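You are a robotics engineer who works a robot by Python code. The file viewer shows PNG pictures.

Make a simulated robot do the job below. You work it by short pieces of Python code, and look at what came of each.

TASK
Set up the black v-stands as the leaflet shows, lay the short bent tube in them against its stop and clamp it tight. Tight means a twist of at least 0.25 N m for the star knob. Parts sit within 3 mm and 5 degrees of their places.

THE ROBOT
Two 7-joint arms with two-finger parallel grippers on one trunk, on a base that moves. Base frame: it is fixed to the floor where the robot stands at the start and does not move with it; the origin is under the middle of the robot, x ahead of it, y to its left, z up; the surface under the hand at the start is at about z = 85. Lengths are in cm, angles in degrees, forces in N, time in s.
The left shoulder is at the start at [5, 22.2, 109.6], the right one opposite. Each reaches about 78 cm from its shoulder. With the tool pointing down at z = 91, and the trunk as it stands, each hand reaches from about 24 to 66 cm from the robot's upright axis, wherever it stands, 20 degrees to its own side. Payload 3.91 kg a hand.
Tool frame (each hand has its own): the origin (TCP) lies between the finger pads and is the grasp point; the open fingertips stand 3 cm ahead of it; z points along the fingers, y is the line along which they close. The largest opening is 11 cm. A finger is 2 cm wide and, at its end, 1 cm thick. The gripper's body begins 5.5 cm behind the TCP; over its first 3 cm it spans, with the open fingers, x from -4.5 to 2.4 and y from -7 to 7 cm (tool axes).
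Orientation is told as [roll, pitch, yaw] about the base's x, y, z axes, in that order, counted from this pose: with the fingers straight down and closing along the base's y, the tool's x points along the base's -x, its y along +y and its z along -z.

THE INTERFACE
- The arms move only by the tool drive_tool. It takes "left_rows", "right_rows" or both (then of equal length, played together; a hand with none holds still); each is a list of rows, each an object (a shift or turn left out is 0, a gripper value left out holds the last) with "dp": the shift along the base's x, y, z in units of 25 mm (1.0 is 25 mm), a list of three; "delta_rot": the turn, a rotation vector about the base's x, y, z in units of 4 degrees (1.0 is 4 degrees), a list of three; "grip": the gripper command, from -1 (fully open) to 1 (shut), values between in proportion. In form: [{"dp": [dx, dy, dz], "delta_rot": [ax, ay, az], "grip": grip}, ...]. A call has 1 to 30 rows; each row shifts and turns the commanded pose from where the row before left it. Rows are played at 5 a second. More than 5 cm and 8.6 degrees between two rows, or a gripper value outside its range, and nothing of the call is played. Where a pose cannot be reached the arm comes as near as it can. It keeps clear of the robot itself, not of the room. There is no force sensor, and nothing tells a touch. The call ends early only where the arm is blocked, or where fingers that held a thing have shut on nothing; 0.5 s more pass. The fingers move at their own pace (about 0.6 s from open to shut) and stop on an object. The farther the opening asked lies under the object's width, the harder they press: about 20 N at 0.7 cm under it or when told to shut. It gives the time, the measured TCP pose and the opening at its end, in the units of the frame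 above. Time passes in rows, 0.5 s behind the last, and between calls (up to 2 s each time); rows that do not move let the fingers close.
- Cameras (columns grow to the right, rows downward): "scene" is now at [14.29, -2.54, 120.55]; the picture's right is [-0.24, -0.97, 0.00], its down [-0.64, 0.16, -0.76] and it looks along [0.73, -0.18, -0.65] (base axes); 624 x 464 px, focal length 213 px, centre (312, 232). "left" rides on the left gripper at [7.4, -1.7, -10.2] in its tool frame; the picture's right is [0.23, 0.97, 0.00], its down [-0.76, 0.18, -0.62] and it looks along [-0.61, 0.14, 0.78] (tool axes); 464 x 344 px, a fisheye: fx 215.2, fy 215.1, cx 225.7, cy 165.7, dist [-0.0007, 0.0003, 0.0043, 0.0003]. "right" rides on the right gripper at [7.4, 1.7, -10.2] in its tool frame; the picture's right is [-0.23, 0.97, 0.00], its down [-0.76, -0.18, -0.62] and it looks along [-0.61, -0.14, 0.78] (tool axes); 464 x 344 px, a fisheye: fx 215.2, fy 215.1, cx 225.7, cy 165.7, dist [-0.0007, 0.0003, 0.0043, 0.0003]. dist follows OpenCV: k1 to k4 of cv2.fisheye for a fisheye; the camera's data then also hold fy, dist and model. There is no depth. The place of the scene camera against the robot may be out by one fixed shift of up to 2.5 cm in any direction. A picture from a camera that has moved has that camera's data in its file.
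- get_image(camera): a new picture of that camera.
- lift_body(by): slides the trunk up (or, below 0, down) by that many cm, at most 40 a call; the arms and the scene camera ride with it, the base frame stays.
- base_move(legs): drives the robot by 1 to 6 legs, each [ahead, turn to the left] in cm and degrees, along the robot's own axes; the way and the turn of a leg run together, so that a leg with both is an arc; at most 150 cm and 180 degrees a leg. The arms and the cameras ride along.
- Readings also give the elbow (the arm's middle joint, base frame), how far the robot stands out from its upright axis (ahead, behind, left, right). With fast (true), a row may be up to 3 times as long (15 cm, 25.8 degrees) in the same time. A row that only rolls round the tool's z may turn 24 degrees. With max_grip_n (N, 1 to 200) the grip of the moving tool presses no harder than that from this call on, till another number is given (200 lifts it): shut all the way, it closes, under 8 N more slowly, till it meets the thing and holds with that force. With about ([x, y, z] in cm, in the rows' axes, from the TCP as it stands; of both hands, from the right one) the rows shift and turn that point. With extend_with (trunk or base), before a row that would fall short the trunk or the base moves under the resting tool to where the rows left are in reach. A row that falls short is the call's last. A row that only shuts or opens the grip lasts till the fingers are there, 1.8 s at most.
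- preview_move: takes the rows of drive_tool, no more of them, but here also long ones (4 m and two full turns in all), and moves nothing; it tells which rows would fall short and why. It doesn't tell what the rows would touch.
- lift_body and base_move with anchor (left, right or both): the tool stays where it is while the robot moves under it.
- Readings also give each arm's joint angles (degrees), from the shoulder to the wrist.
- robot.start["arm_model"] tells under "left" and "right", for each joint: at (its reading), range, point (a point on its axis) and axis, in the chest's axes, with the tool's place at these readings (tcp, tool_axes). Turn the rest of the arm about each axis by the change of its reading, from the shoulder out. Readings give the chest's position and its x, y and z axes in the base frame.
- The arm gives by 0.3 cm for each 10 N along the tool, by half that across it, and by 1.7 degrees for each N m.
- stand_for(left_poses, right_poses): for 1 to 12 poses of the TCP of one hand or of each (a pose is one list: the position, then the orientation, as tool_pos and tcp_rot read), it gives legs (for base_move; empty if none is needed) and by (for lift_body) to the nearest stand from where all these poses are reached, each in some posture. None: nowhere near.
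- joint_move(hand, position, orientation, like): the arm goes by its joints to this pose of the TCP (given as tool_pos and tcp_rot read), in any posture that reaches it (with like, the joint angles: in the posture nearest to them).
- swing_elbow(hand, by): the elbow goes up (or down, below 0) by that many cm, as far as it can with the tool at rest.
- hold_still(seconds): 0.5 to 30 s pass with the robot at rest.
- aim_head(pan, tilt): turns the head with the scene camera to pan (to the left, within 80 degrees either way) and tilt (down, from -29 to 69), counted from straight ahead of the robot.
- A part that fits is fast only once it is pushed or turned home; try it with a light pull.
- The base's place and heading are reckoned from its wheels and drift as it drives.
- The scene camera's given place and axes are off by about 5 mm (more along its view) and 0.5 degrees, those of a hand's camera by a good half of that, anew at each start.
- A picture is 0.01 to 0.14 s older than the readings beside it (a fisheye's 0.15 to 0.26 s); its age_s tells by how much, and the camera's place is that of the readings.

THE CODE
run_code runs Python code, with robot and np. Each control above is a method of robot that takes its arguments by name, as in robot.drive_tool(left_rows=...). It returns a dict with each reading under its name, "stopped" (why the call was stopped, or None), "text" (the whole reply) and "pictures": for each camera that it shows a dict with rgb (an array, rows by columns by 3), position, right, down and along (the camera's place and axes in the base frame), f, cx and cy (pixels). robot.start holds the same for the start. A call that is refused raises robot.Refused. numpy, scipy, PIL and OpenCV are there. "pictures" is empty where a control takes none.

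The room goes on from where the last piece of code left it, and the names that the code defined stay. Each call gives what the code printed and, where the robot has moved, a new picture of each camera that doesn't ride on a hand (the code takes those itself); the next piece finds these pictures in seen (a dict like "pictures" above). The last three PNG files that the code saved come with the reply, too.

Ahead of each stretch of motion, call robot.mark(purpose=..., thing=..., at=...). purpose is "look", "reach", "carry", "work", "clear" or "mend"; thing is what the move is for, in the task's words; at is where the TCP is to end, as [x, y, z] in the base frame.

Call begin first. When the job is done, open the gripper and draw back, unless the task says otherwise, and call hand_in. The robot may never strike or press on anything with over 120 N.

Request:
begin()

```text
The code runs in /workdir/runs/start0.
time: 0.0
left_tool_pos: [38.86, 10.53, 130.52]
left_tcp_rot: [0.0, 0.1, 0.1]
left_opening: 11.0
left_joint angles: [154.0, 10.5, -122.1, 55.3, -30.4, 115.2, -140.0]
left_elbow: [18.6, 26.03, 135.77]
right_tool_pos: [39.34, -23.25, 118.14]
right_tcp_rot: [0.1, 0.0, 0.0]
right_opening: 10.98
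right_joint angles: [130.8, 45.6, -92.8, 90.5, -59.4, 115.2, -128.9]
right_elbow: [21.86, -42.11, 123.84]
trunk travel left (down, up): [-33.8, 14.5]
robot x, y, heading: [0.07, 0.05, 0.1]
stands out: [44.1, 29.3, 33.4, 48.5]
chest position: [0.01, -0.02, 109.62]
chest axes: [[1.0, 0.0, 0.0], [0.0, 1.0, 0.0], [0.0, 0.0, 1.0]]
head pan, tilt: [-13.9, 40.9]
at 0 s; pictures: scene
```

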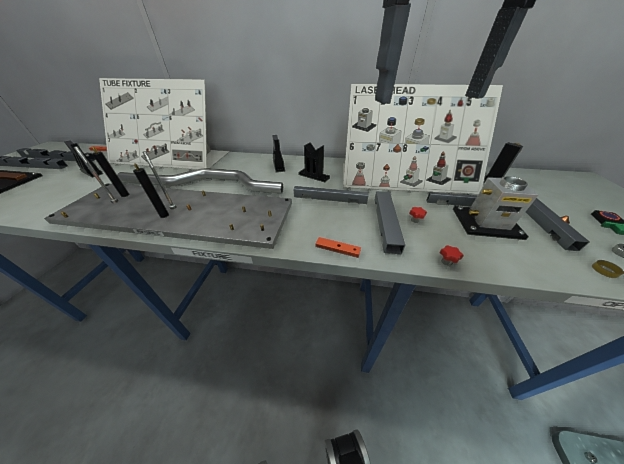

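```python
from PIL import Image
import cv2, os
print(robot.start.keys())
def save(p,name,crop=None,s=1):
    im=Image.fromarray(p['rgb'] if isinstance(p,dict) else p)
    if crop: im=im.crop(crop)
    im=im.resize((int(im.width*s),int(im.height*s)),Image.LANCZOS)
    im.save(name)
p0=robot.start['pictures']['scene']
print({k:v for k,v in p0.items() if k!='rgb'})
save(p0,'a.png',(0,60,330,280),4)
L=robot.get_image(camera='left'); print(L['text'])
R=robot.get_image(camera='right')
save(L['pictures']['left'],'l.png',None,2);save(R['pictures']['right'],'r.png',None,2)
print(robot.start['arm_model'])
```

```text
dict_keys(['stopped', 'text', 'time', 'left_tool_pos', 'left_tcp_rot', 'left_opening', 'left_joint angles', 'left_elbow', 'right_tool_pos', 'right_tcp_rot', 'right_opening', 'right_joint angles', 'right_elbow', 'trunk travel left (down, up)', 'robot x, y, heading', 'stands out', 'chest position', 'chest axes', 'head pan, tilt', 'pictures', 'arm_model'])
{'position': array([ 14.29,  -2.54, 120.55]), 'right': array([-0.2399, -0.9708,  0.    ]), 'down': array([-0.6357,  0.1571, -0.7558]), 'along': array([ 0.7337, -0.1813, -0.6549]), 'f': 212.7, 'cx': 312.0, 'cy': 232.0, 'age_s': 0.034}
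taken
{'left': {'at': [154.04, 10.46, -122.13, 55.29, -30.37, 115.16, -140.02], 'range': [[-66.0, 170.0], [-23.0, 147.0], [-147.0, 147.0], [2.0, 144.0], [-164.0, 164.0], [-115.0, 115.0], [-172.0, 172.0]], 'point': [[5.0, 15.78, 0.0], [5.0, 22.22, 0.0], [8.84, 23.84, 7.89], [18.9, 25.96, 26.12], [25.38, 21.85, 31.61], [38.97, 10.47, 39.94], [38.97, 10.47, 34.44]], 'axis': [[0.0, -1.0, 0.0], [-0.8991, 0.0, 0.4378], [-0.4305, -0.1815, -0.8841], [0.7191, 0.523, -0.4576], [-0.6936, 0.5812, -0.4256], [0.6423, 0.7665, 0.0], [-0.0003, 0.0003, 1.0]], 'slides': [False, False, False, False, False, False, False], 'tcp': [38.97, 10.46, 20.94], 'tool_axes': [[-1.0, -0.0002, -0.0003], [-0.0002, 1.0, -0.0003], [0.0003, -0.0003, -1.0]]}, 'right': {'at': [130.83, 45.62, -92.84, 90.46, -59.4, 115.16, -128.87], 'range': [[-66.0, 170.0], [-23.0, 147.0], [-147.0, 147.0], [2.0, 144.0], [-164.0, 164.0], [-115.0, 115.0], [-172.0, 172.0]], 'point': [[5.0, -15.78, 0.0], [5.0, -22.22, 0.0], [9.72, -28.61, 4.08], [21.89, -42.1, 14.47], [28.2, -37.03, 19.31], [39.33, -23.24, 27.64], [39.33, -23.23, 22.14]], 'axis': [[0.0, -1.0, 0.0], [0.6538, 0.0, -0.7566], [0.5292, -0.7148, 0.4573], [-0.6262, 0.0347, 0.7789], [0.5683, 0.7042, 0.4256], [-0.7781, 0.6281, -0.0001], [0.0004, 0.0003, -1.0]], 'slides': [False, False, False, False, False, False, False], 'tcp': [39.34, -23.23, 8.64], 'tool_axes': [[-1.0, 0.0006, -0.0004], [0.0006, 1.0, 0.0003], [0.0004, 0.0003, -1.0]]}}
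at 0 s; pictures: a.png, l.png, r.png
```

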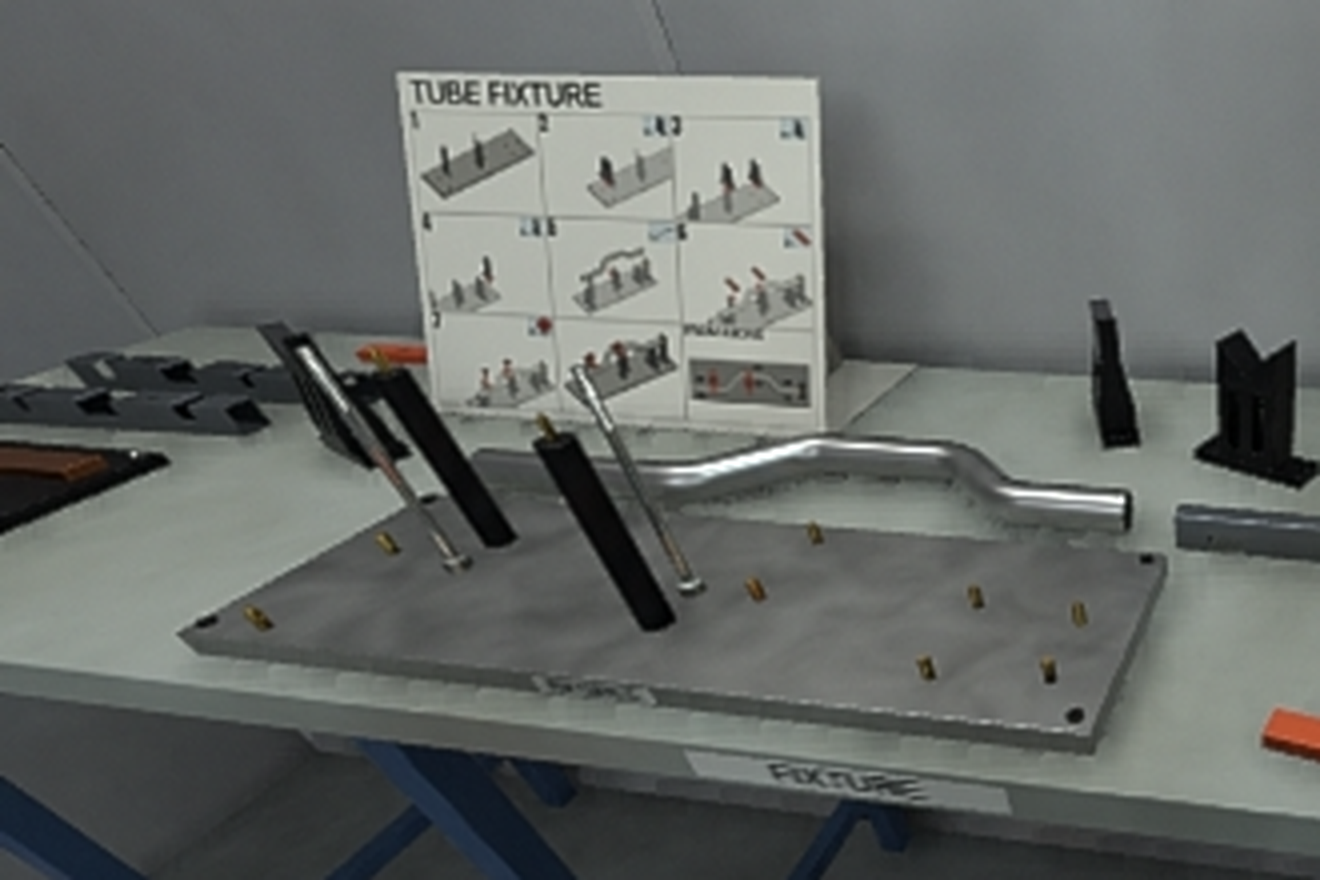

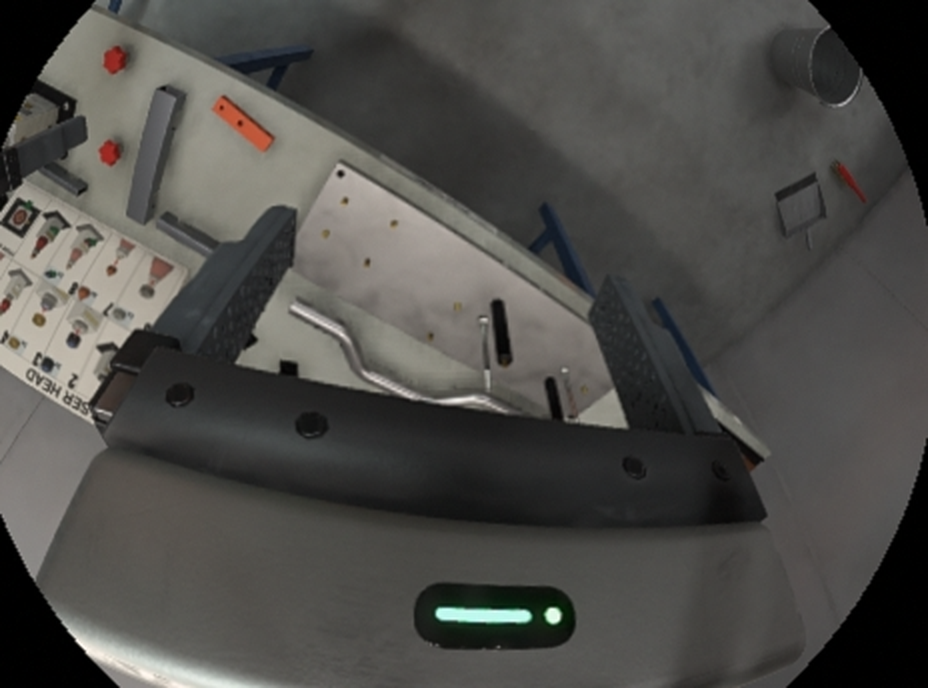

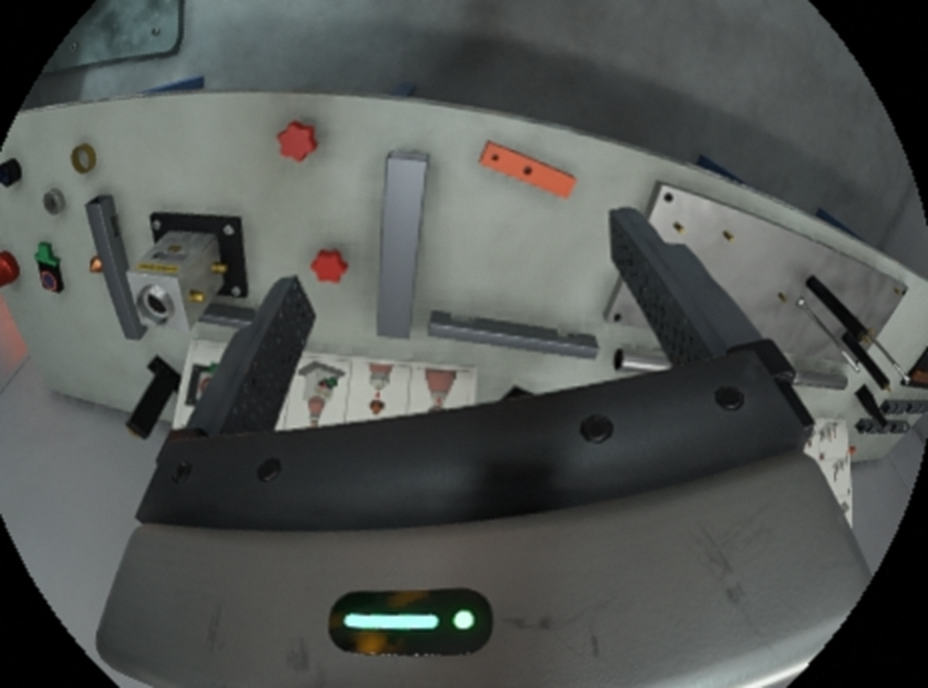

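```python
from scipy.spatial.transform import Rotation as Rot
def ray(p,u,v):
    if 'dist' in p:
        K=np.array([[p['f'],0,p['cx']],[0,p['fy'],p['cy']],[0,0,1.]])
        x=(u-p['cx'])/p['f']; y=(v-p['cy'])/p['fy']
        rd=np.hypot(x,y); th=rd; k=p['dist']
        for _ in range(10):
            th=rd/(1+k[0]*th**2+k[1]*th**4+k[2]*th**6+k[3]*th**8)
        d=np.array([x/rd*np.sin(th),y/rd*np.sin(th),np.cos(th)]) if rd>1e-9 else np.array([0,0,1.])
    else:
        d=np.array([(u-p['cx'])/p['f'],(v-p['cy'])/p['f'],1.])
    w=d[0]*np.array(p['right'])+d[1]*np.array(p['down'])+d[2]*np.array(p['along'])
    return w/np.linalg.norm(w)
def onz(p,u,v,z):
    d=ray(p,u,v); o=np.array(p['position']); return o+d*(z-o[2])/d[2]
def proj(p,X):
    X=np.array(X,float)-np.array(p['position'])
    x,y,z=X@np.array(p['right']),X@np.array(p['down']),X@np.array(p['along'])
    if 'dist' in p:
        r=np.hypot(x,y); th=np.arctan2(r,z); k=p['dist']
        td=th*(1+k[0]*th**2+k[1]*th**4+k[2]*th**6+k[3]*th**8)
        return np.stack([p['cx']+p['f']*td*x/r,p['cy']+p['fy']*td*y/r],-1)
    return np.stack([p['cx']+p['f']*x/z,p['cy']+p['f']*y/z],-1)
def tri(obs):
    A=np.zeros((3,3));b=np.zeros(3)
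    for p,u,v in obs:
        d=ray(p,u,v);o=np.array(p['position']);M=np.eye(3)-np.outer(d,d);A+=M;b+=M@o
    X=np.linalg.solve(A,b)
    return X,[np.round(proj(p,X)-[u,v],1) for p,u,v in obs]
np.set_printoptions(precision=2,suppress=True,linewidth=150)
l0=L['pictures']['left'];r0=R['pictures']['right']
print({k:v for k,v in l0.items() if k!='rgb'})
for n,(u,v) in dict(plFL=(45,219),plFR=(273,244),plBR=(291,198),leafBL=(108,166),leafBR=(207,168),v1=(280,171),v2=(314,178),v3=(90,174),strap=(338,247),strap2=(98,149),knob1=(452,258),knob2=(418,216),tubeR=(282,188),tubeL=(120,177),edge1=(0,226),edge2=(300,268),edge3=(560,294)).items():
    print(n,onz(p0,u,v,85))
print(tri([(p0,268.8,238.8),(l0,341/2,174/2),(r0,668/2,197/2)]))
print(tri([(p0,452,253),(l0,114/2,59/2),(r0,297/2,141/2)]))
print(tri([(p0,418,212),(l0,108/2,152/2),(r0,329/2,266/2)]))
```

```text
{'position': array([ 31.6 ,   8.73, 140.75]), 'right': array([-0.23,  0.97,  0.  ]), 'down': array([0.76, 0.18, 0.62]), 'along': array([ 0.61,  0.14, -0.78]), 'f': 215.2, 'cx': 225.7, 'cy': 165.7, 'fy': 215.1, 'dist': array([-0.,  0.,  0.,  0.]), 'model': 'fisheye', 'age_s': 0.202}
plFL [77.   57.48 85.  ]
plFR [52.1  -2.26 85.  ]
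plBR [71.47 -9.9  85.  ]
leafBL [112.48  56.75  85.  ]
leafBR [101.06  18.31  85.  ]
v1 [91.54 -9.06 85.  ]
v2 [ 82.84 -20.22  85.  ]
v3 [105.97  59.97  85.  ]
strap [ 47.4  -17.04  85.  ]
strap2 [135.08  69.96  85.  ]
knob1 [ 37.99 -40.65  85.  ]
knob2 [ 53.64 -42.78  85.  ]
tubeR [78.4  -8.02 85.  ]
tubeL [100.53  48.09  85.  ]
edge1 [76.21 66.94 85.  ]
edge2 [43.34 -7.08 85.  ]
edge3 [ 25.2  -54.02  85.  ]
(array([51.15, -1.61, 87.32]), [array([0.6, 1.2]), array([-0.8,  0.9]), array([ 1.2, -0.2])])
(array([ 36.85, -37.78,  88.2 ]), [array([-1.2,  1. ]), array([-1.5,  0.9]), array([ 0.4, -1.2])])
(array([ 50.84, -39.38,  88.64]), [array([-0.4,  0.8]), array([-1.3,  0.9]), array([ 0.7, -0.9])])
at 0 s; pictures: none, as the robot has not moved
```

```python
save(p0,'a.png',(330,60,624,300),4)
robot.mark(purpose="look",thing="leaflet and parts on the bench",at=[38.9,10.5,130.5])
r=robot.aim_head(pan=38,tilt=24)
print(r['text'])
p1=robot.get_image(camera='scene')['pictures']['scene']
save(p1,'b.png',(0,130,624,400),2.5)
```

```text
time: 1.6
left_tool_pos: [38.86, 10.53, 130.52]
left_tcp_rot: [0.0, 0.1, 0.1]
left_opening: 11.0
left_joint angles: [154.0, 10.5, -122.1, 55.3, -30.4, 115.2, -140.0]
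left_elbow: [18.6, 26.03, 135.77]
right_tool_pos: [39.34, -23.25, 118.14]
right_tcp_rot: [0.1, 0.0, 0.0]
right_opening: 10.98
right_joint angles: [130.8, 45.6, -92.8, 90.5, -59.4, 115.2, -128.9]
right_elbow: [21.86, -42.11, 123.84]
trunk travel left (down, up): [-33.8, 14.5]
robot x, y, heading: [0.07, 0.05, 0.1]
stands out: [44.1, 29.3, 33.4, 48.5]
chest position: [0.01, -0.02, 109.62]
chest axes: [[1.0, 0.0, 0.0], [0.0, 1.0, 0.0], [0.0, 0.0, 1.0]]
head pan, tilt: [37.9, 23.9]
at 2 s; pictures: scene, a.png, b.png
```

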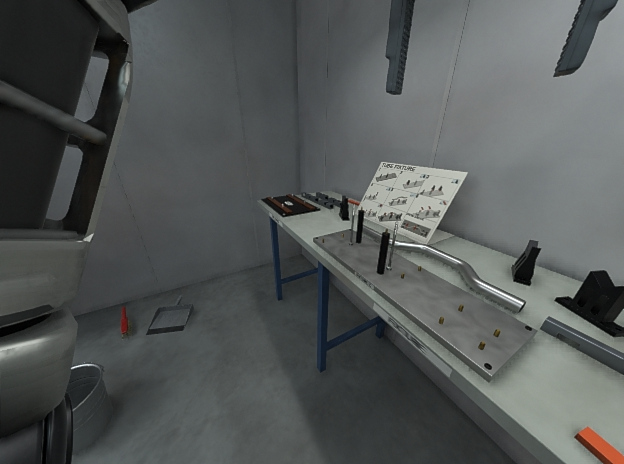

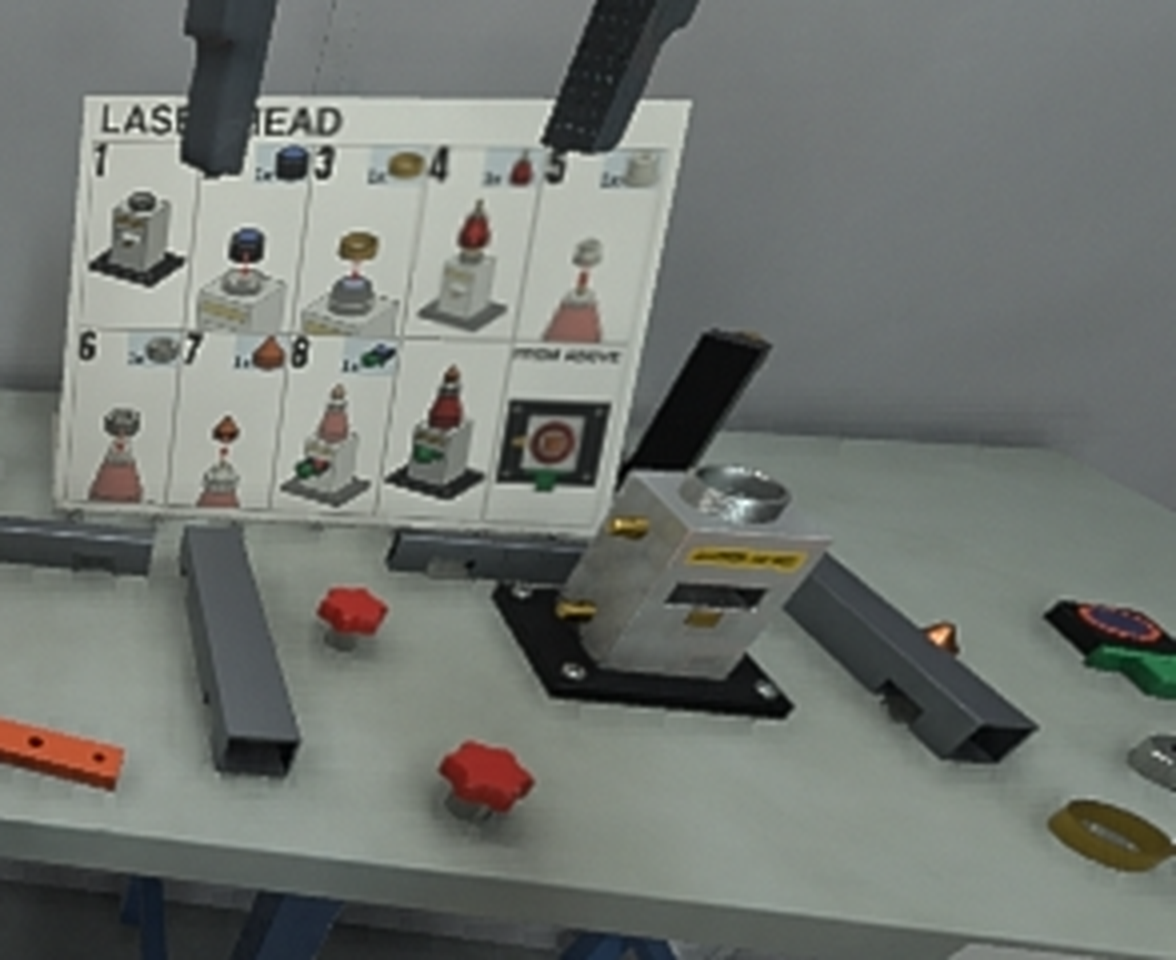

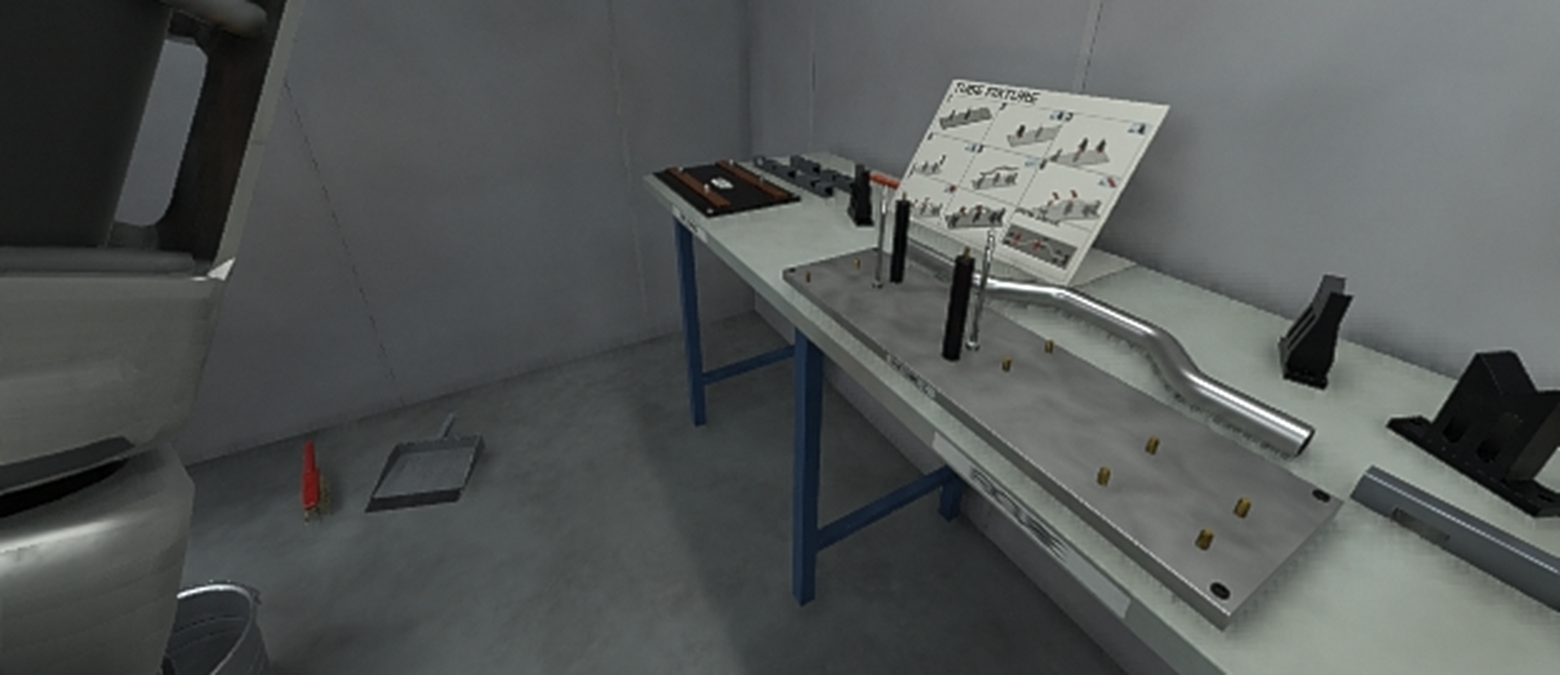

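```python
e1=onz(p0,0,226,85);e3=onz(p0,560,291,85)
U=(e1-e3);U/=np.linalg.norm(U);W=np.array([U[1],-U[0],0]);print(U,W,np.degrees(np.arctan2(W[1],W[0])))
d0=e1@W;print(d0,e3@W,onz(p0,300,266,85)@W)
def B(X): X=np.array(X);return np.array([X@W-d0,X@U,X[2]])
for n,(u,v,z) in dict(plFL=(45,219,87),plFR=(273,244,87),plBR=(291,198,87),leafBL=(108,166,85),leafBR=(207,168,85),v1=(280,171,85),v2=(314,178,85),v3=(90,174,85),strap=(338,247,86),strap2=(98,149,86),knob1=(452,253,88),knob2=(418,212,88),tubeR=(282,188,86.5),tubeL=(120,177,86.5),back=(300,154,85),laserBL=(343,187,85),laserBR=(483,194,85),floorpl=(552,428,2)).items():
    print(n,B(onz(p0,u,v,z)))
for n,(u,v,z) in dict(bucket=(85,380,25),dust=(170,320,0),brush=(125,335,0),leg1=(322,371,0),leg2=(279,300,0),v3=(344,219,85),strap2=(353,203,86),end=(258,200,85),corner=(300,254,0)).items():
    print(n,B(onz(p1,u,v,z)))
X,e=tri([(p0,514,144),(r0,139/2,432/2)]);print('stop top',X,B(X),e)
print('stop base',B(onz(r0,165/2,375/2,85)))
X,e=tri([(p1,85,380),(l0,835/2,66/2)]);print('bucket',B(X),e)
save(r0,'a.png',(0,110,160,250),7)
save(p1,'b.png',(330,150,480,260),9)
```

```text
[0.38 0.92 0.  ] [ 0.92 -0.38  0.  ] -22.539095447179907
44.728763282755025 44.728763282755025 43.281587644099346
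plFL [ 2.39 78.13 87.  ]
plFR [ 2.3  17.06 87.  ]
plBR [21.94 17.4  87.  ]
leafBL [37.4  95.52 85.  ]
leafBR [41.6  55.65 85.  ]
v1 [43.29 26.73 85.  ]
v2 [39.54 13.08 85.  ]
v3 [30.16 96.01 85.  ]
strap [ 4.56  2.45 86.  ]
strap2 [ 50.86 113.21  86.  ]
knob1 [  4.35 -21.26  88.  ]
knob2 [ 18.68 -17.48  88.  ]
tubeR [28.17 21.82 86.5 ]
tubeL [27.15 79.59 86.5 ]
back [61.3  22.49 85.  ]
laserBL [34.51  2.45 85.  ]
laserBR [ 36.72 -42.23  85.  ]
floorpl [ -2.44 -92.71   2.  ]
bucket [-93.79 113.99  25.  ]
dust [-68.87 166.52   0.  ]
brush [-95.26 166.36   0.  ]
leg1 [ 9.39 78.74  0.  ]
leg2 [  9.5  146.61   0.  ]
v3 [30.87 94.47 85.  ]
strap2 [ 51.92 112.82  86.  ]
end [  2.52 153.15  85.  ]
corner [ 59.17 206.73   0.  ]
stop top [ 61.99 -74.23  99.37] [ 40.98 -44.8   99.37] [array([-2.1,  0.1]), array([-1.4, -0.5])]
stop base [ 44.43 -48.14  85.  ]
bucket [-76.63  82.29  58.27] [array([-8.4, -3.6]), array([-4.9, -0.1])]
at 2 s; pictures: a.png, b.png
```

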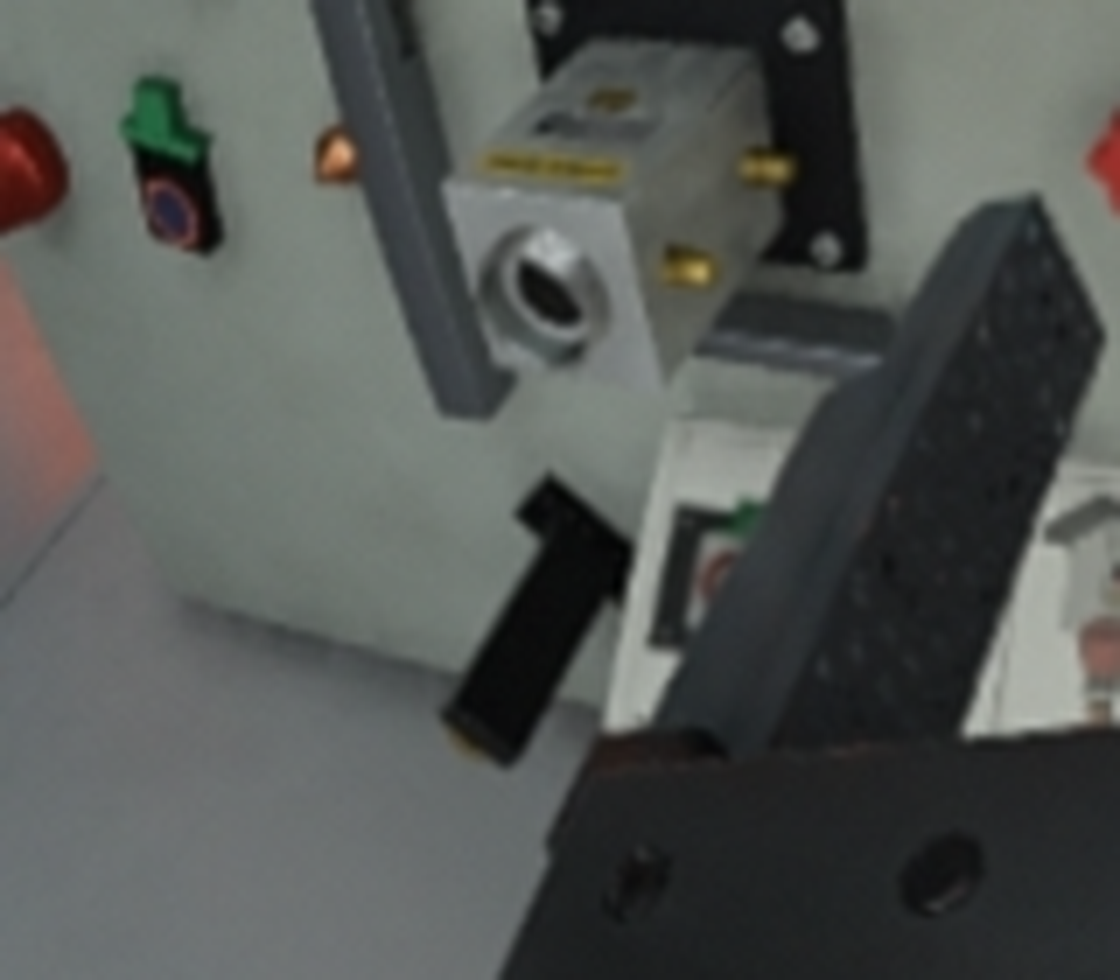

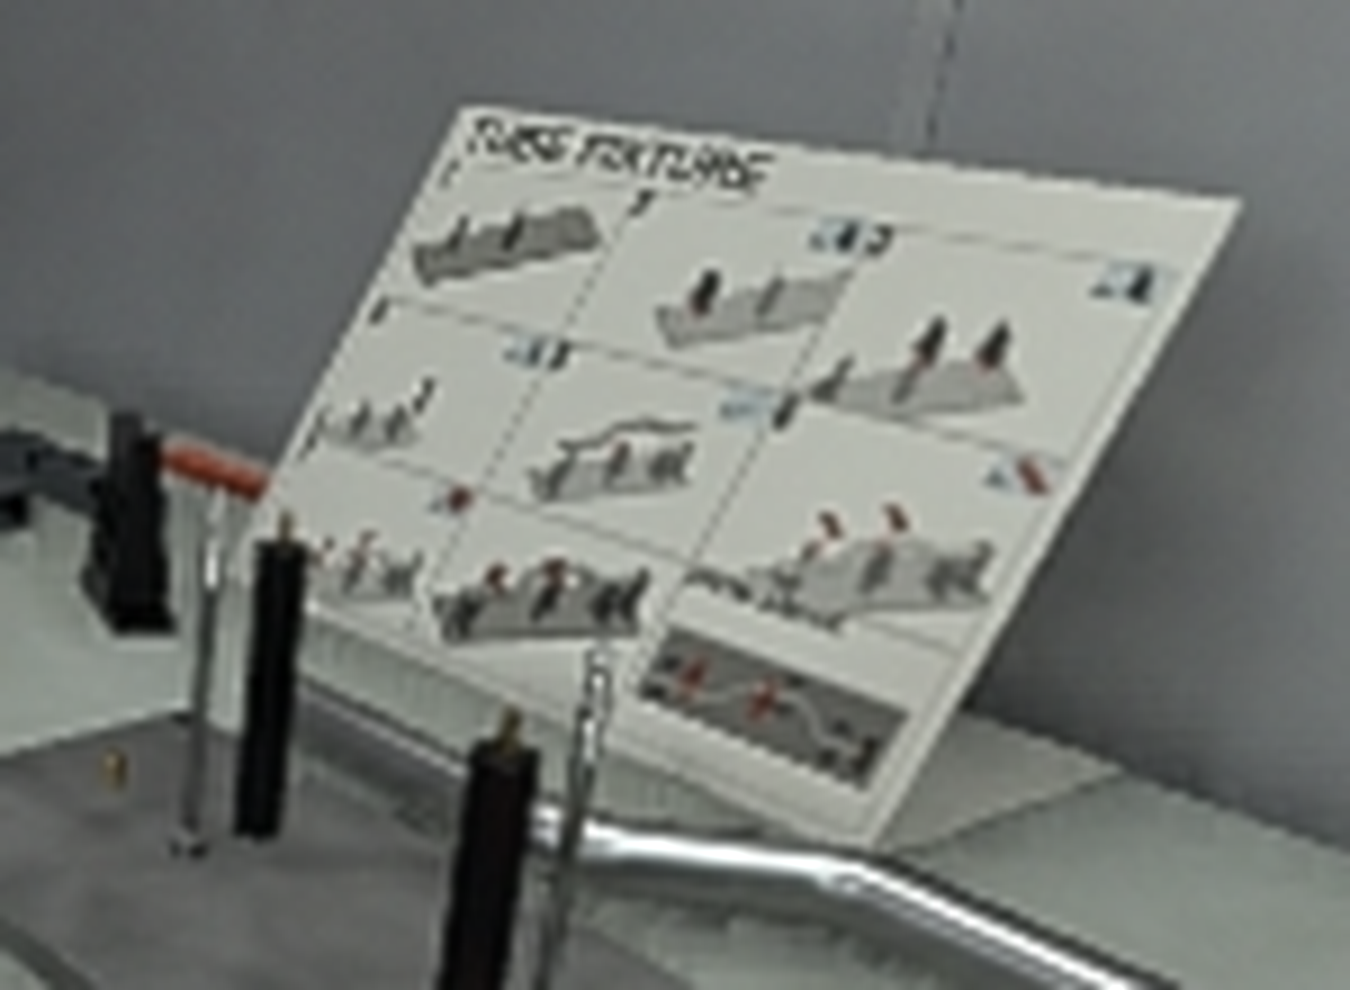

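```python
robot.mark(purpose="look",thing="floor and bench legs on the way to the stop",at=[39.3,-23.3,118.1])
r=robot.aim_head(pan=-50,tilt=62)
p2=robot.get_image(camera='scene')['pictures']['scene']
print({k:v for k,v in p2.items() if k!='rgb'})
save(p2,'b.png',None,2.2)
print(B(onz(p0,367,372,0)),B(onz(p0,184,340,0)))
pins0=[(64.5,214.5),(96.75,195.75),(188.75,207),(203.75,193),(231.5,227),(243.75,209.25),(262.25,227.5),(269.75,213)]
for u,v in pins0: print(B(onz(p0,u,v,87.8)))
```

```text
{'position': array([  8.99,  -5.96, 117.12]), 'right': array([-0.77, -0.64,  0.  ]), 'down': array([-0.57,  0.68, -0.47]), 'along': array([ 0.3 , -0.36, -0.88]), 'f': 212.7, 'cx': 312.0, 'cy': 232.0, 'age_s': 0.024}
[  7.1  -18.49   0.  ] [ 7.5  79.58  0.  ]
[ 3.99 73.43 87.8 ]
[13.34 73.54 87.8 ]
[12.03 43.53 87.8 ]
[19.5  43.41 87.8 ]
[ 5.7  28.33 87.8 ]
[13.26 28.32 87.8 ]
[ 6.64 20.92 87.8 ]
[12.66 20.92 87.8 ]
at 4 s; pictures: scene, b.png
```

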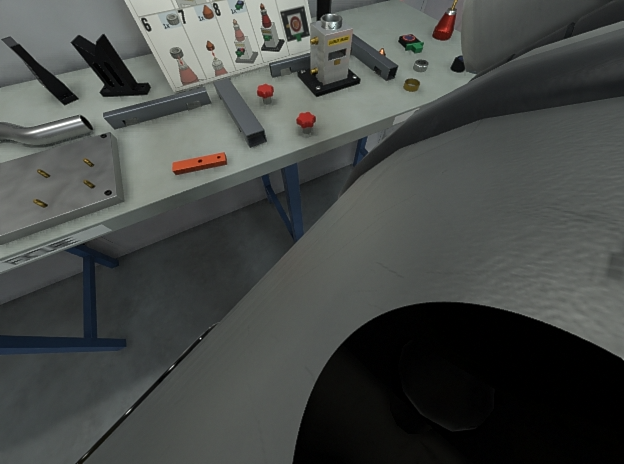

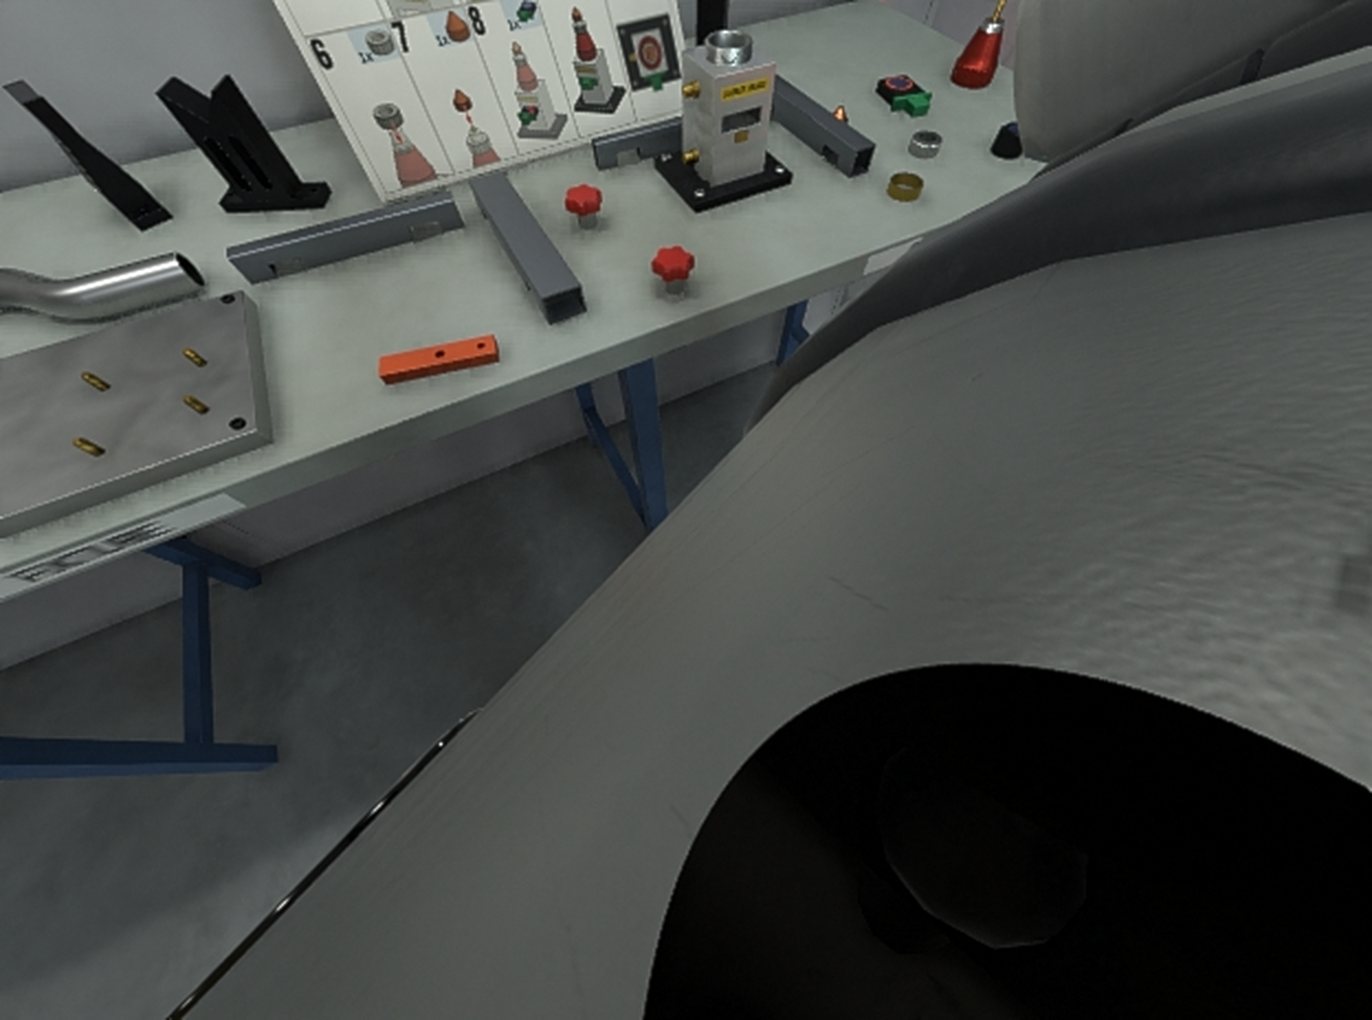

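```python
for u,v in [(517,513),(550,473),(632,547),(615,600)]: print('foot',B(onz(r0,u/7,v/7+110,85.8)))
for u,v in [(443,715),(508,768),(465,745)]: print('top',B(onz(r0,u/7,v/7+110,99)))
for z in (0,7,14): print('wheel',onz(p0,326,440,z),onz(p0,358,431,z))
print('leaf BR',B(tri([(p0,483.5,194.5),(r0,190/2,341/2)])[0]))
for z in (104,107,110):print('leaf TR',B(onz(p0,503,85,z)),'TL',B(onz(p0,351,84,z)))
for n,o in dict(scr=[(p0,268.8,238.8),(p1,487.8,366.3),(p2,108,192.6),(l0,341/2,174/2),(r0,668/2,197/2)],
  k1=[(p0,452,253),(p2,305.8,119),(l0,114/2,59/2),(r0,297/2,141/2)],
  hole=[(p0,339,245.5),(p2,199.8,160.8),(l0,240/2,123.5/2),(r0,528/2,171/2)]).items():
    X,e=tri(o);print(n,X,B(X),e)
save(p0,'a.png',(230,400,400,464),6)
```

```text
foot [ 42.24 -50.67  85.8 ]
foot [ 39.05 -47.54  85.8 ]
foot [ 43.04 -44.04  85.8 ]
foot [ 47.23 -46.36  85.8 ]
top [ 40.46 -46.6   99.  ]
top [ 43.25 -44.29  99.  ]
top [ 42.33 -46.24  99.  ]
wheel [ 22.61 -10.46   0.  ] [ 22.   -24.16   0.  ]
wheel [ 22.13 -10.     7.  ] [ 21.55 -22.9    7.  ]
wheel [21.65 -9.54 14.  ] [ 21.1  -21.65  14.  ]
leaf BR [ 34.08 -40.05  86.29]
leaf TR [135.47 -84.99 104.  ] TL [126.63   3.27 104.  ]
leaf TR [105.37 -69.02 107.  ] TL [ 98.13   3.25 107.  ]
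leaf TR [ 75.28 -53.05 110.  ] TL [ 69.64   3.22 110.  ]
scr [50.99 -1.57 87.72] [ 2.97 18.09 87.72] [array([0.3, 0.4]), array([-1.9, -0.1]), array([ 2.8, -1. ]), array([-1. ,  0.8]), array([ 2.1, -0.2])]
k1 [ 36.82 -37.5   88.57] [  3.66 -20.52  88.57] [array([-1.5,  0.1]), array([0.9, 0.6]), array([-1.7,  1. ]), array([ 1.1, -1.3])]
hole [ 46.07 -16.58  86.8 ] [ 4.18  2.34 86.8 ] [array([-0.4,  0.3]), array([ 2.1, -0. ]), array([-0.8,  1. ]), array([ 1.7, -0.6])]
at 4 s; pictures: a.png
```

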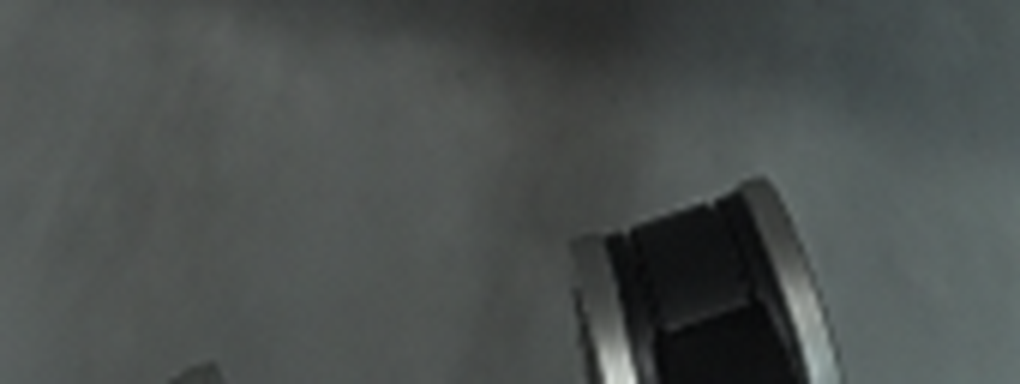

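```python
def A(w,u,z): return W*(w+d0)+U*u+np.array([0,0,z])
H0=np.degrees(np.arctan2(W[1],W[0]))
def show(r):
    for k in ['stopped','time','left_tool_pos','left_tcp_rot','left_opening','left_joint angles','left_elbow','right_tool_pos','right_tcp_rot','right_opening','right_joint angles','right_elbow','trunk travel left (down, up)','robot x, y, heading','stands out','chest position','head pan, tilt']:
        v=r.get(k)
        if k.endswith('tool_pos') or k.endswith('elbow') or k=='chest position': print(k,v,'B',B(v))
        else: print(k,v)
robot.mark(purpose="reach",thing="stop",at=list(map(float,A(42,-46,98))))
r=robot.lift_body(by=11)
r=robot.aim_head(pan=-55,tilt=28)
r=robot.base_move(legs=[[0,118],[-46,-70]])
show(r);S=r
p3=robot.get_image(camera='scene')['pictures']['scene']
r3=robot.get_image(camera='right')['pictures']['right']
l3=robot.get_image(camera='left')['pictures']['left']
save(p3,'a.png',None,2.2);save(r3,'r.png',None,2);save(l3,'l.png',None,2)
```

```text
stopped None
time 15.8
left_tool_pos [13.91, -6.29, 141.44] B [-29.47  -0.48 141.44]
left_tcp_rot [0.0, -0.1, 48.2]
left_opening 11.0
left_joint angles [153.9, 10.6, -121.8, 55.3, -30.6, 115.3, -139.9]
left_elbow [-11.16, -10.93, 146.89] B [-50.85 -14.37 146.89]
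right_tool_pos [39.28, -28.4, 129.16] B [  2.44 -11.17 129.16]
right_tcp_rot [0.0, 0.0, 48.2]
right_opening 10.98
right_joint angles [130.7, 45.6, -92.7, 90.4, -59.5, 115.2, -128.8]
right_elbow [41.72, -54.22, 135.01] B [ 14.59 -34.09 135.01]
trunk travel left (down, up) [-44.8, 3.5]
robot x, y, heading [-4.63, -42.2, 48.3]
stands out [44.1, 29.3, 33.5, 48.5]
chest position [-4.18, -42.34, 120.67] B [-32.36 -40.71 120.67]
head pan, tilt [-55.1, 28.0]
at 16 s; pictures: scene, a.png, r.png, l.png
```

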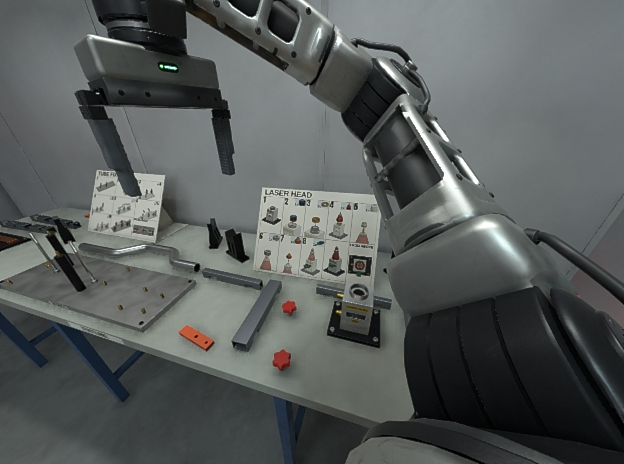

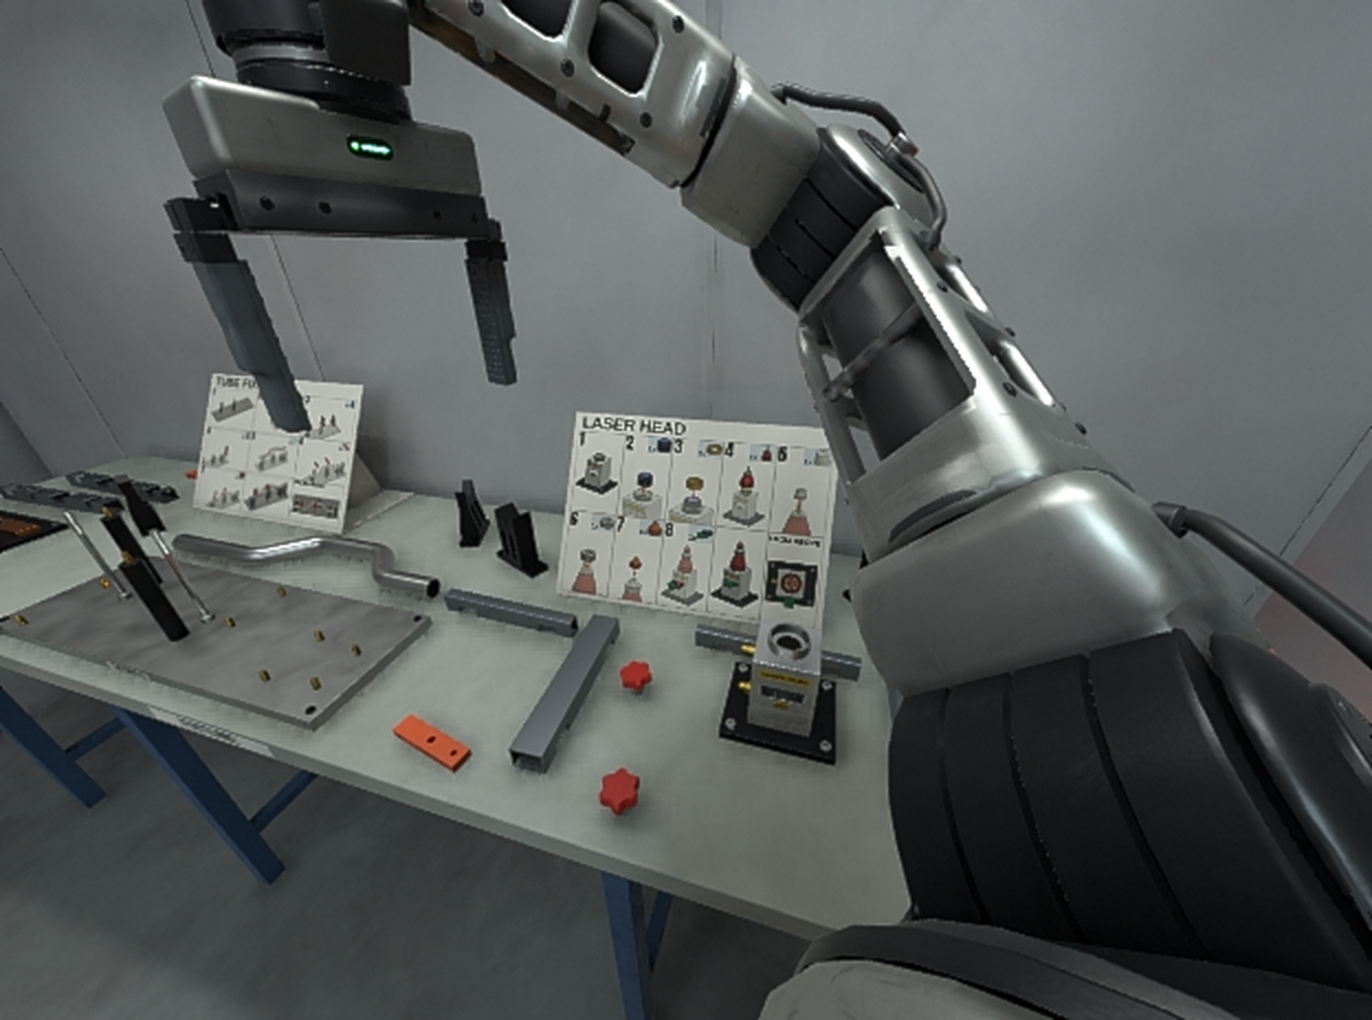

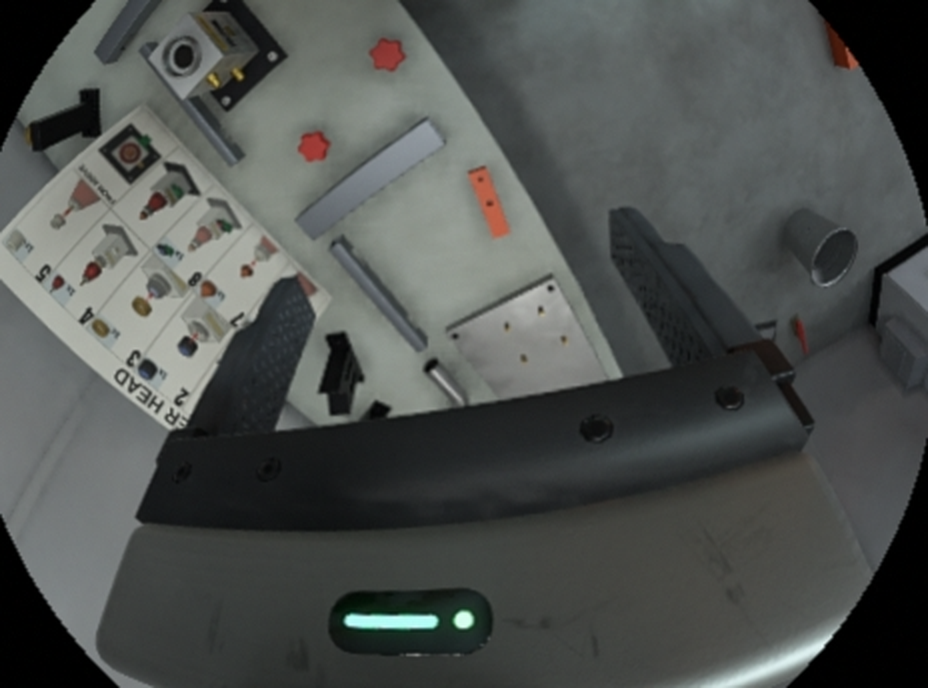

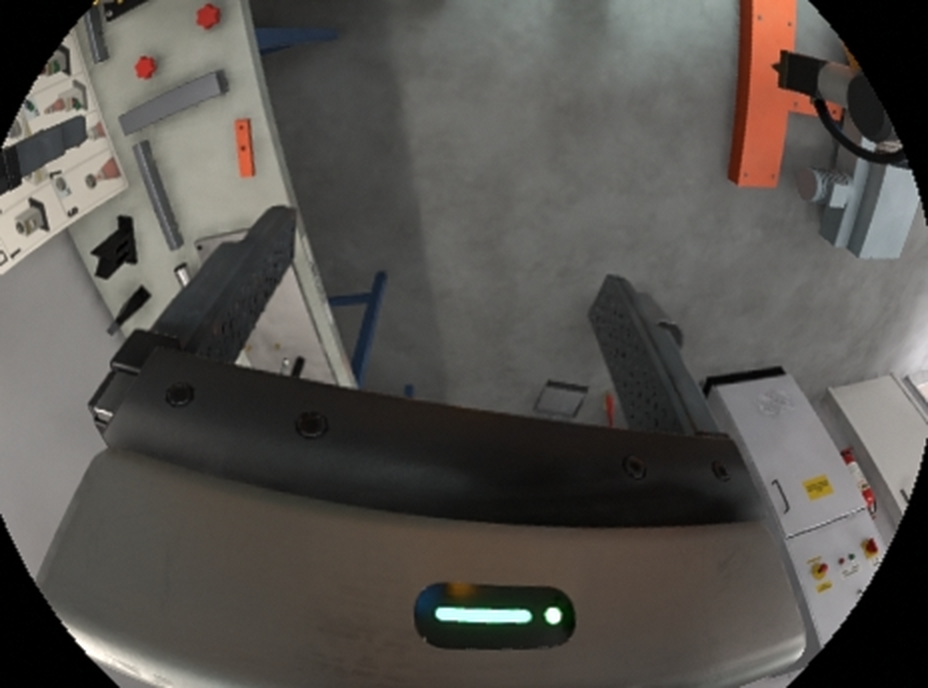

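```python
R0=np.diag([-1.,1,-1])
def Rof(rpy): return Rot.from_euler('xyz',rpy,degrees=True).as_matrix()@R0
def rpyof(Rm): return Rot.from_matrix(Rm@R0).as_euler('xyz',degrees=True)
def RB(yaw,tilt=0,az=0):
    # bench-relative yaw; tilt: fingers lean toward bench-relative azimuth az
    Rm=Rof([0,0,yaw+H0])
    a=np.radians(az+H0); ax=np.array([np.sin(a),-np.cos(a),0])
    return Rot.from_rotvec(ax*np.radians(tilt)).as_matrix()@Rm
def pose(h,r=None):
    r=r or S
    return np.array(r[h+'_tool_pos'],float),Rof(r[h+'_tcp_rot'])
AM=robot.start['arm_model']
def fk(h,q,chest=None):
    m=AM[h];Rm=np.eye(3);t=np.zeros(3);pts=[]
    for i in range(7):
        p=np.array(m['point'][i]);a=np.array(m['axis'][i]);a=a/np.linalg.norm(a)
        pts.append(Rm@p+t)
        Q=Rot.from_rotvec(a*np.radians(q[i]-m['at'][i])).as_matrix()
        t=t+Rm@(p-Q@p);Rm=Rm@Q
    tcp=Rm@np.array(m['tcp'])+t;Rt=Rm@np.array(m['tool_axes']).T
    c,C=chest if chest else (np.array(S['chest position']),np.array(S['chest axes']).T)
    return C@tcp+c,C@Rt,[C@p+c for p in pts]
from scipy.ndimage import gaussian_filter1d
def plan(h,wps,step=3.5,rstep=8.0,n=None,smooth=1.5,start=None):
    # wps: list of (pos,R); returns positions and rotations per row on a rounded path with eased ends
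    P,Rm=start if start else pose(h)
    Ps=[P];Rs=[Rot.from_matrix(Rm)];s=[0.]
    for p,Rw in wps:
        p=np.array(p,float);Ra=Rs[-1];Pa=Ps[-1]
        rv=(Rot.from_matrix(Rw)*Ra.inv()).as_rotvec() if Rw is not None else np.zeros(3)
        Lg=max(np.linalg.norm(p-Pa)/step,np.degrees(np.linalg.norm(rv))/rstep,1e-3)
        k=max(2,int(Lg*40));s0=s[-1]
        for i in range(1,k+1):
            Ps.append(Pa+(p-Pa)*i/k);Rs.append(Rot.from_rotvec(rv*i/k)*Ra);s.append(s0+Lg*i/k)
    Ps=np.array(Ps);s=np.array(s)
    if smooth and len(wps)>1:
        sg=smooth/step*40;m=min(len(Ps)-1,int(4*sg))
        E=np.vstack([2*Ps[0]-Ps[m:0:-1],Ps,2*Ps[-1]-Ps[-2:-m-2:-1]])
        Pn=gaussian_filter1d(E,sg,axis=0,mode='nearest')[m:m+len(Ps)];Pn[0]=Ps[0];Pn[-1]=Ps[-1];Ps=Pn
    if n is None: n=max(2,int(np.ceil(s[-1]+1.6)))
    w=np.ones(n)
    if n>=4: w[0]=.45;w[1]=.85;w[-2]=.75;w[-1]=.35
    elif n==3: w[0]=.6;w[-1]=.5
    sq=np.concatenate([[0],np.cumsum(w)/w.sum()*s[-1]]);sq[-1]=s[-1]
    from scipy.spatial.transform import Slerp
    RR=Slerp(s,Rot.concatenate(Rs))(sq)
    PP=np.stack([np.interp(sq,s,Ps[:,i]) for i in range(3)],1)
    return PP,RR
def gval(cm): return float(np.clip(1-2*cm/11,-1,1))
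def mkrows(h,wps,grip=None,gfrom=0,**k):
    PP,RR=plan(h,wps,**k);rows=[]
    for i in range(1,len(PP)):
        row={'dp':[float(x) for x in (PP[i]-PP[i-1])/2.5],'delta_rot':[float(x) for x in np.degrees((RR[i]*RR[i-1].inv()).as_rotvec())/4]}
        if grip is not None and (i-1)>=gfrom*(len(PP)-1): row['grip']=gval(grip)
        rows.append(row)
    return rows
def brief(r,hs=('left','right')):
    print('t',r['time'],'stopped:',r['stopped'])
    for h in hs: print(' ',h,'B',B(r[h+'_tool_pos']),'rot',r[h+'_tcp_rot'],'yawB',round(r[h+'_tcp_rot'][2]-H0,1),'open',r[h+'_opening'],'q',r[h+'_joint angles'],'elbB',B(r[h+'_elbow']))
    extra=[l for l in r['text'].split('\n') if l.split(':')[0] not in r]
    if extra: print(extra)
def play(d,**k):
    global S
    n=len(next(iter(d.values())))
    for i in range(0,n,30):
        S=robot.drive_tool(**{h+'_rows':v[i:i+30] for h,v in d.items()},**k)
        if S['stopped']: break
    brief(S,tuple(d));return S
def go(h,wps,grip=None,force=None,**k):
    return play({h:mkrows(h,wps,grip,**k)},**({'max_grip_n':force} if force else {}))
def go2(lw,rw,lg=None,rg=None,**k):
    n=max(len(mkrows('left',lw,**k)),len(mkrows('right',rw,**k)))
    return play({'left':mkrows('left',lw,lg,n=n,**k),'right':mkrows('right',rw,rg,n=n,**k)})
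def prev(h,wps,**k):
    rows=mkrows(h,wps,**k)
    if len(rows)>30: rows=mkrows(h,wps,n=30,**k)
    r=robot.preview_move(**{h+'_rows':rows});print(len(rows),r['text']);return r
def pic(c):
    p=robot.get_image(camera=c)['pictures'][c]
    if c!='scene': p['tool']=pose(c)
    p['cam']=c;p['base']=np.array(S['robot x, y, heading']);p['S']=S
    return p
def mark(purpose,thing,at): robot.mark(purpose=purpose,thing=thing,at=[round(float(x),1) for x in at])
from PIL import ImageDraw
def zoom(p,name,box,s=8,gamma=1,pts=None,lines=None,grid=10):
    a=p['rgb'].astype(float)/255;a=(a**gamma*255).astype(np.uint8)
    x0,y0,x1,y1=box
    im=Image.fromarray(a).crop(box).resize((int((x1-x0)*s),int((y1-y0)*s)),Image.BICUBIC);d=ImageDraw.Draw(im)
    for x in range((x0//grid+1)*grid,x1,grid): d.line([((x-x0)*s,0),((x-x0)*s,8)],fill=(255,255,0));d.text(((x-x0)*s+2,8),str(x),fill=(255,255,0))
    for y in range((y0//grid+1)*grid,y1,grid): d.line([(0,(y-y0)*s),(8,(y-y0)*s)],fill=(255,255,0));d.text((10,(y-y0)*s-4),str(y),fill=(255,255,0))
    T=lambda q:((q[0]-x0)*s,(q[1]-y0)*s)
    for q in (pts if pts is not None else []):
        x,y=T(q);d.line([(x-4,y),(x+4,y)],fill=(0,255,0));d.line([(x,y-4),(x,y+4)],fill=(0,255,0))
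    for l in (lines or []): d.line([T(q) for q in l],fill=(0,255,255))
    if name: im.save(name)
    return im
print(fk('right',S['right_joint angles'])[0],S['right_tool_pos'])
zoom(r3,'a.png',(0,30,90,100),12,0.55)
zoom(r0,'b.png',(50,165,110,230),14,0.55)
zoom(p0,'c.png',(475,135,535,190),14,0.55)
```

```text
[ 39.37 -28.42 129.3 ] [39.28, -28.4, 129.16]
at 16 s; pictures: a.png, b.png, c.png
```

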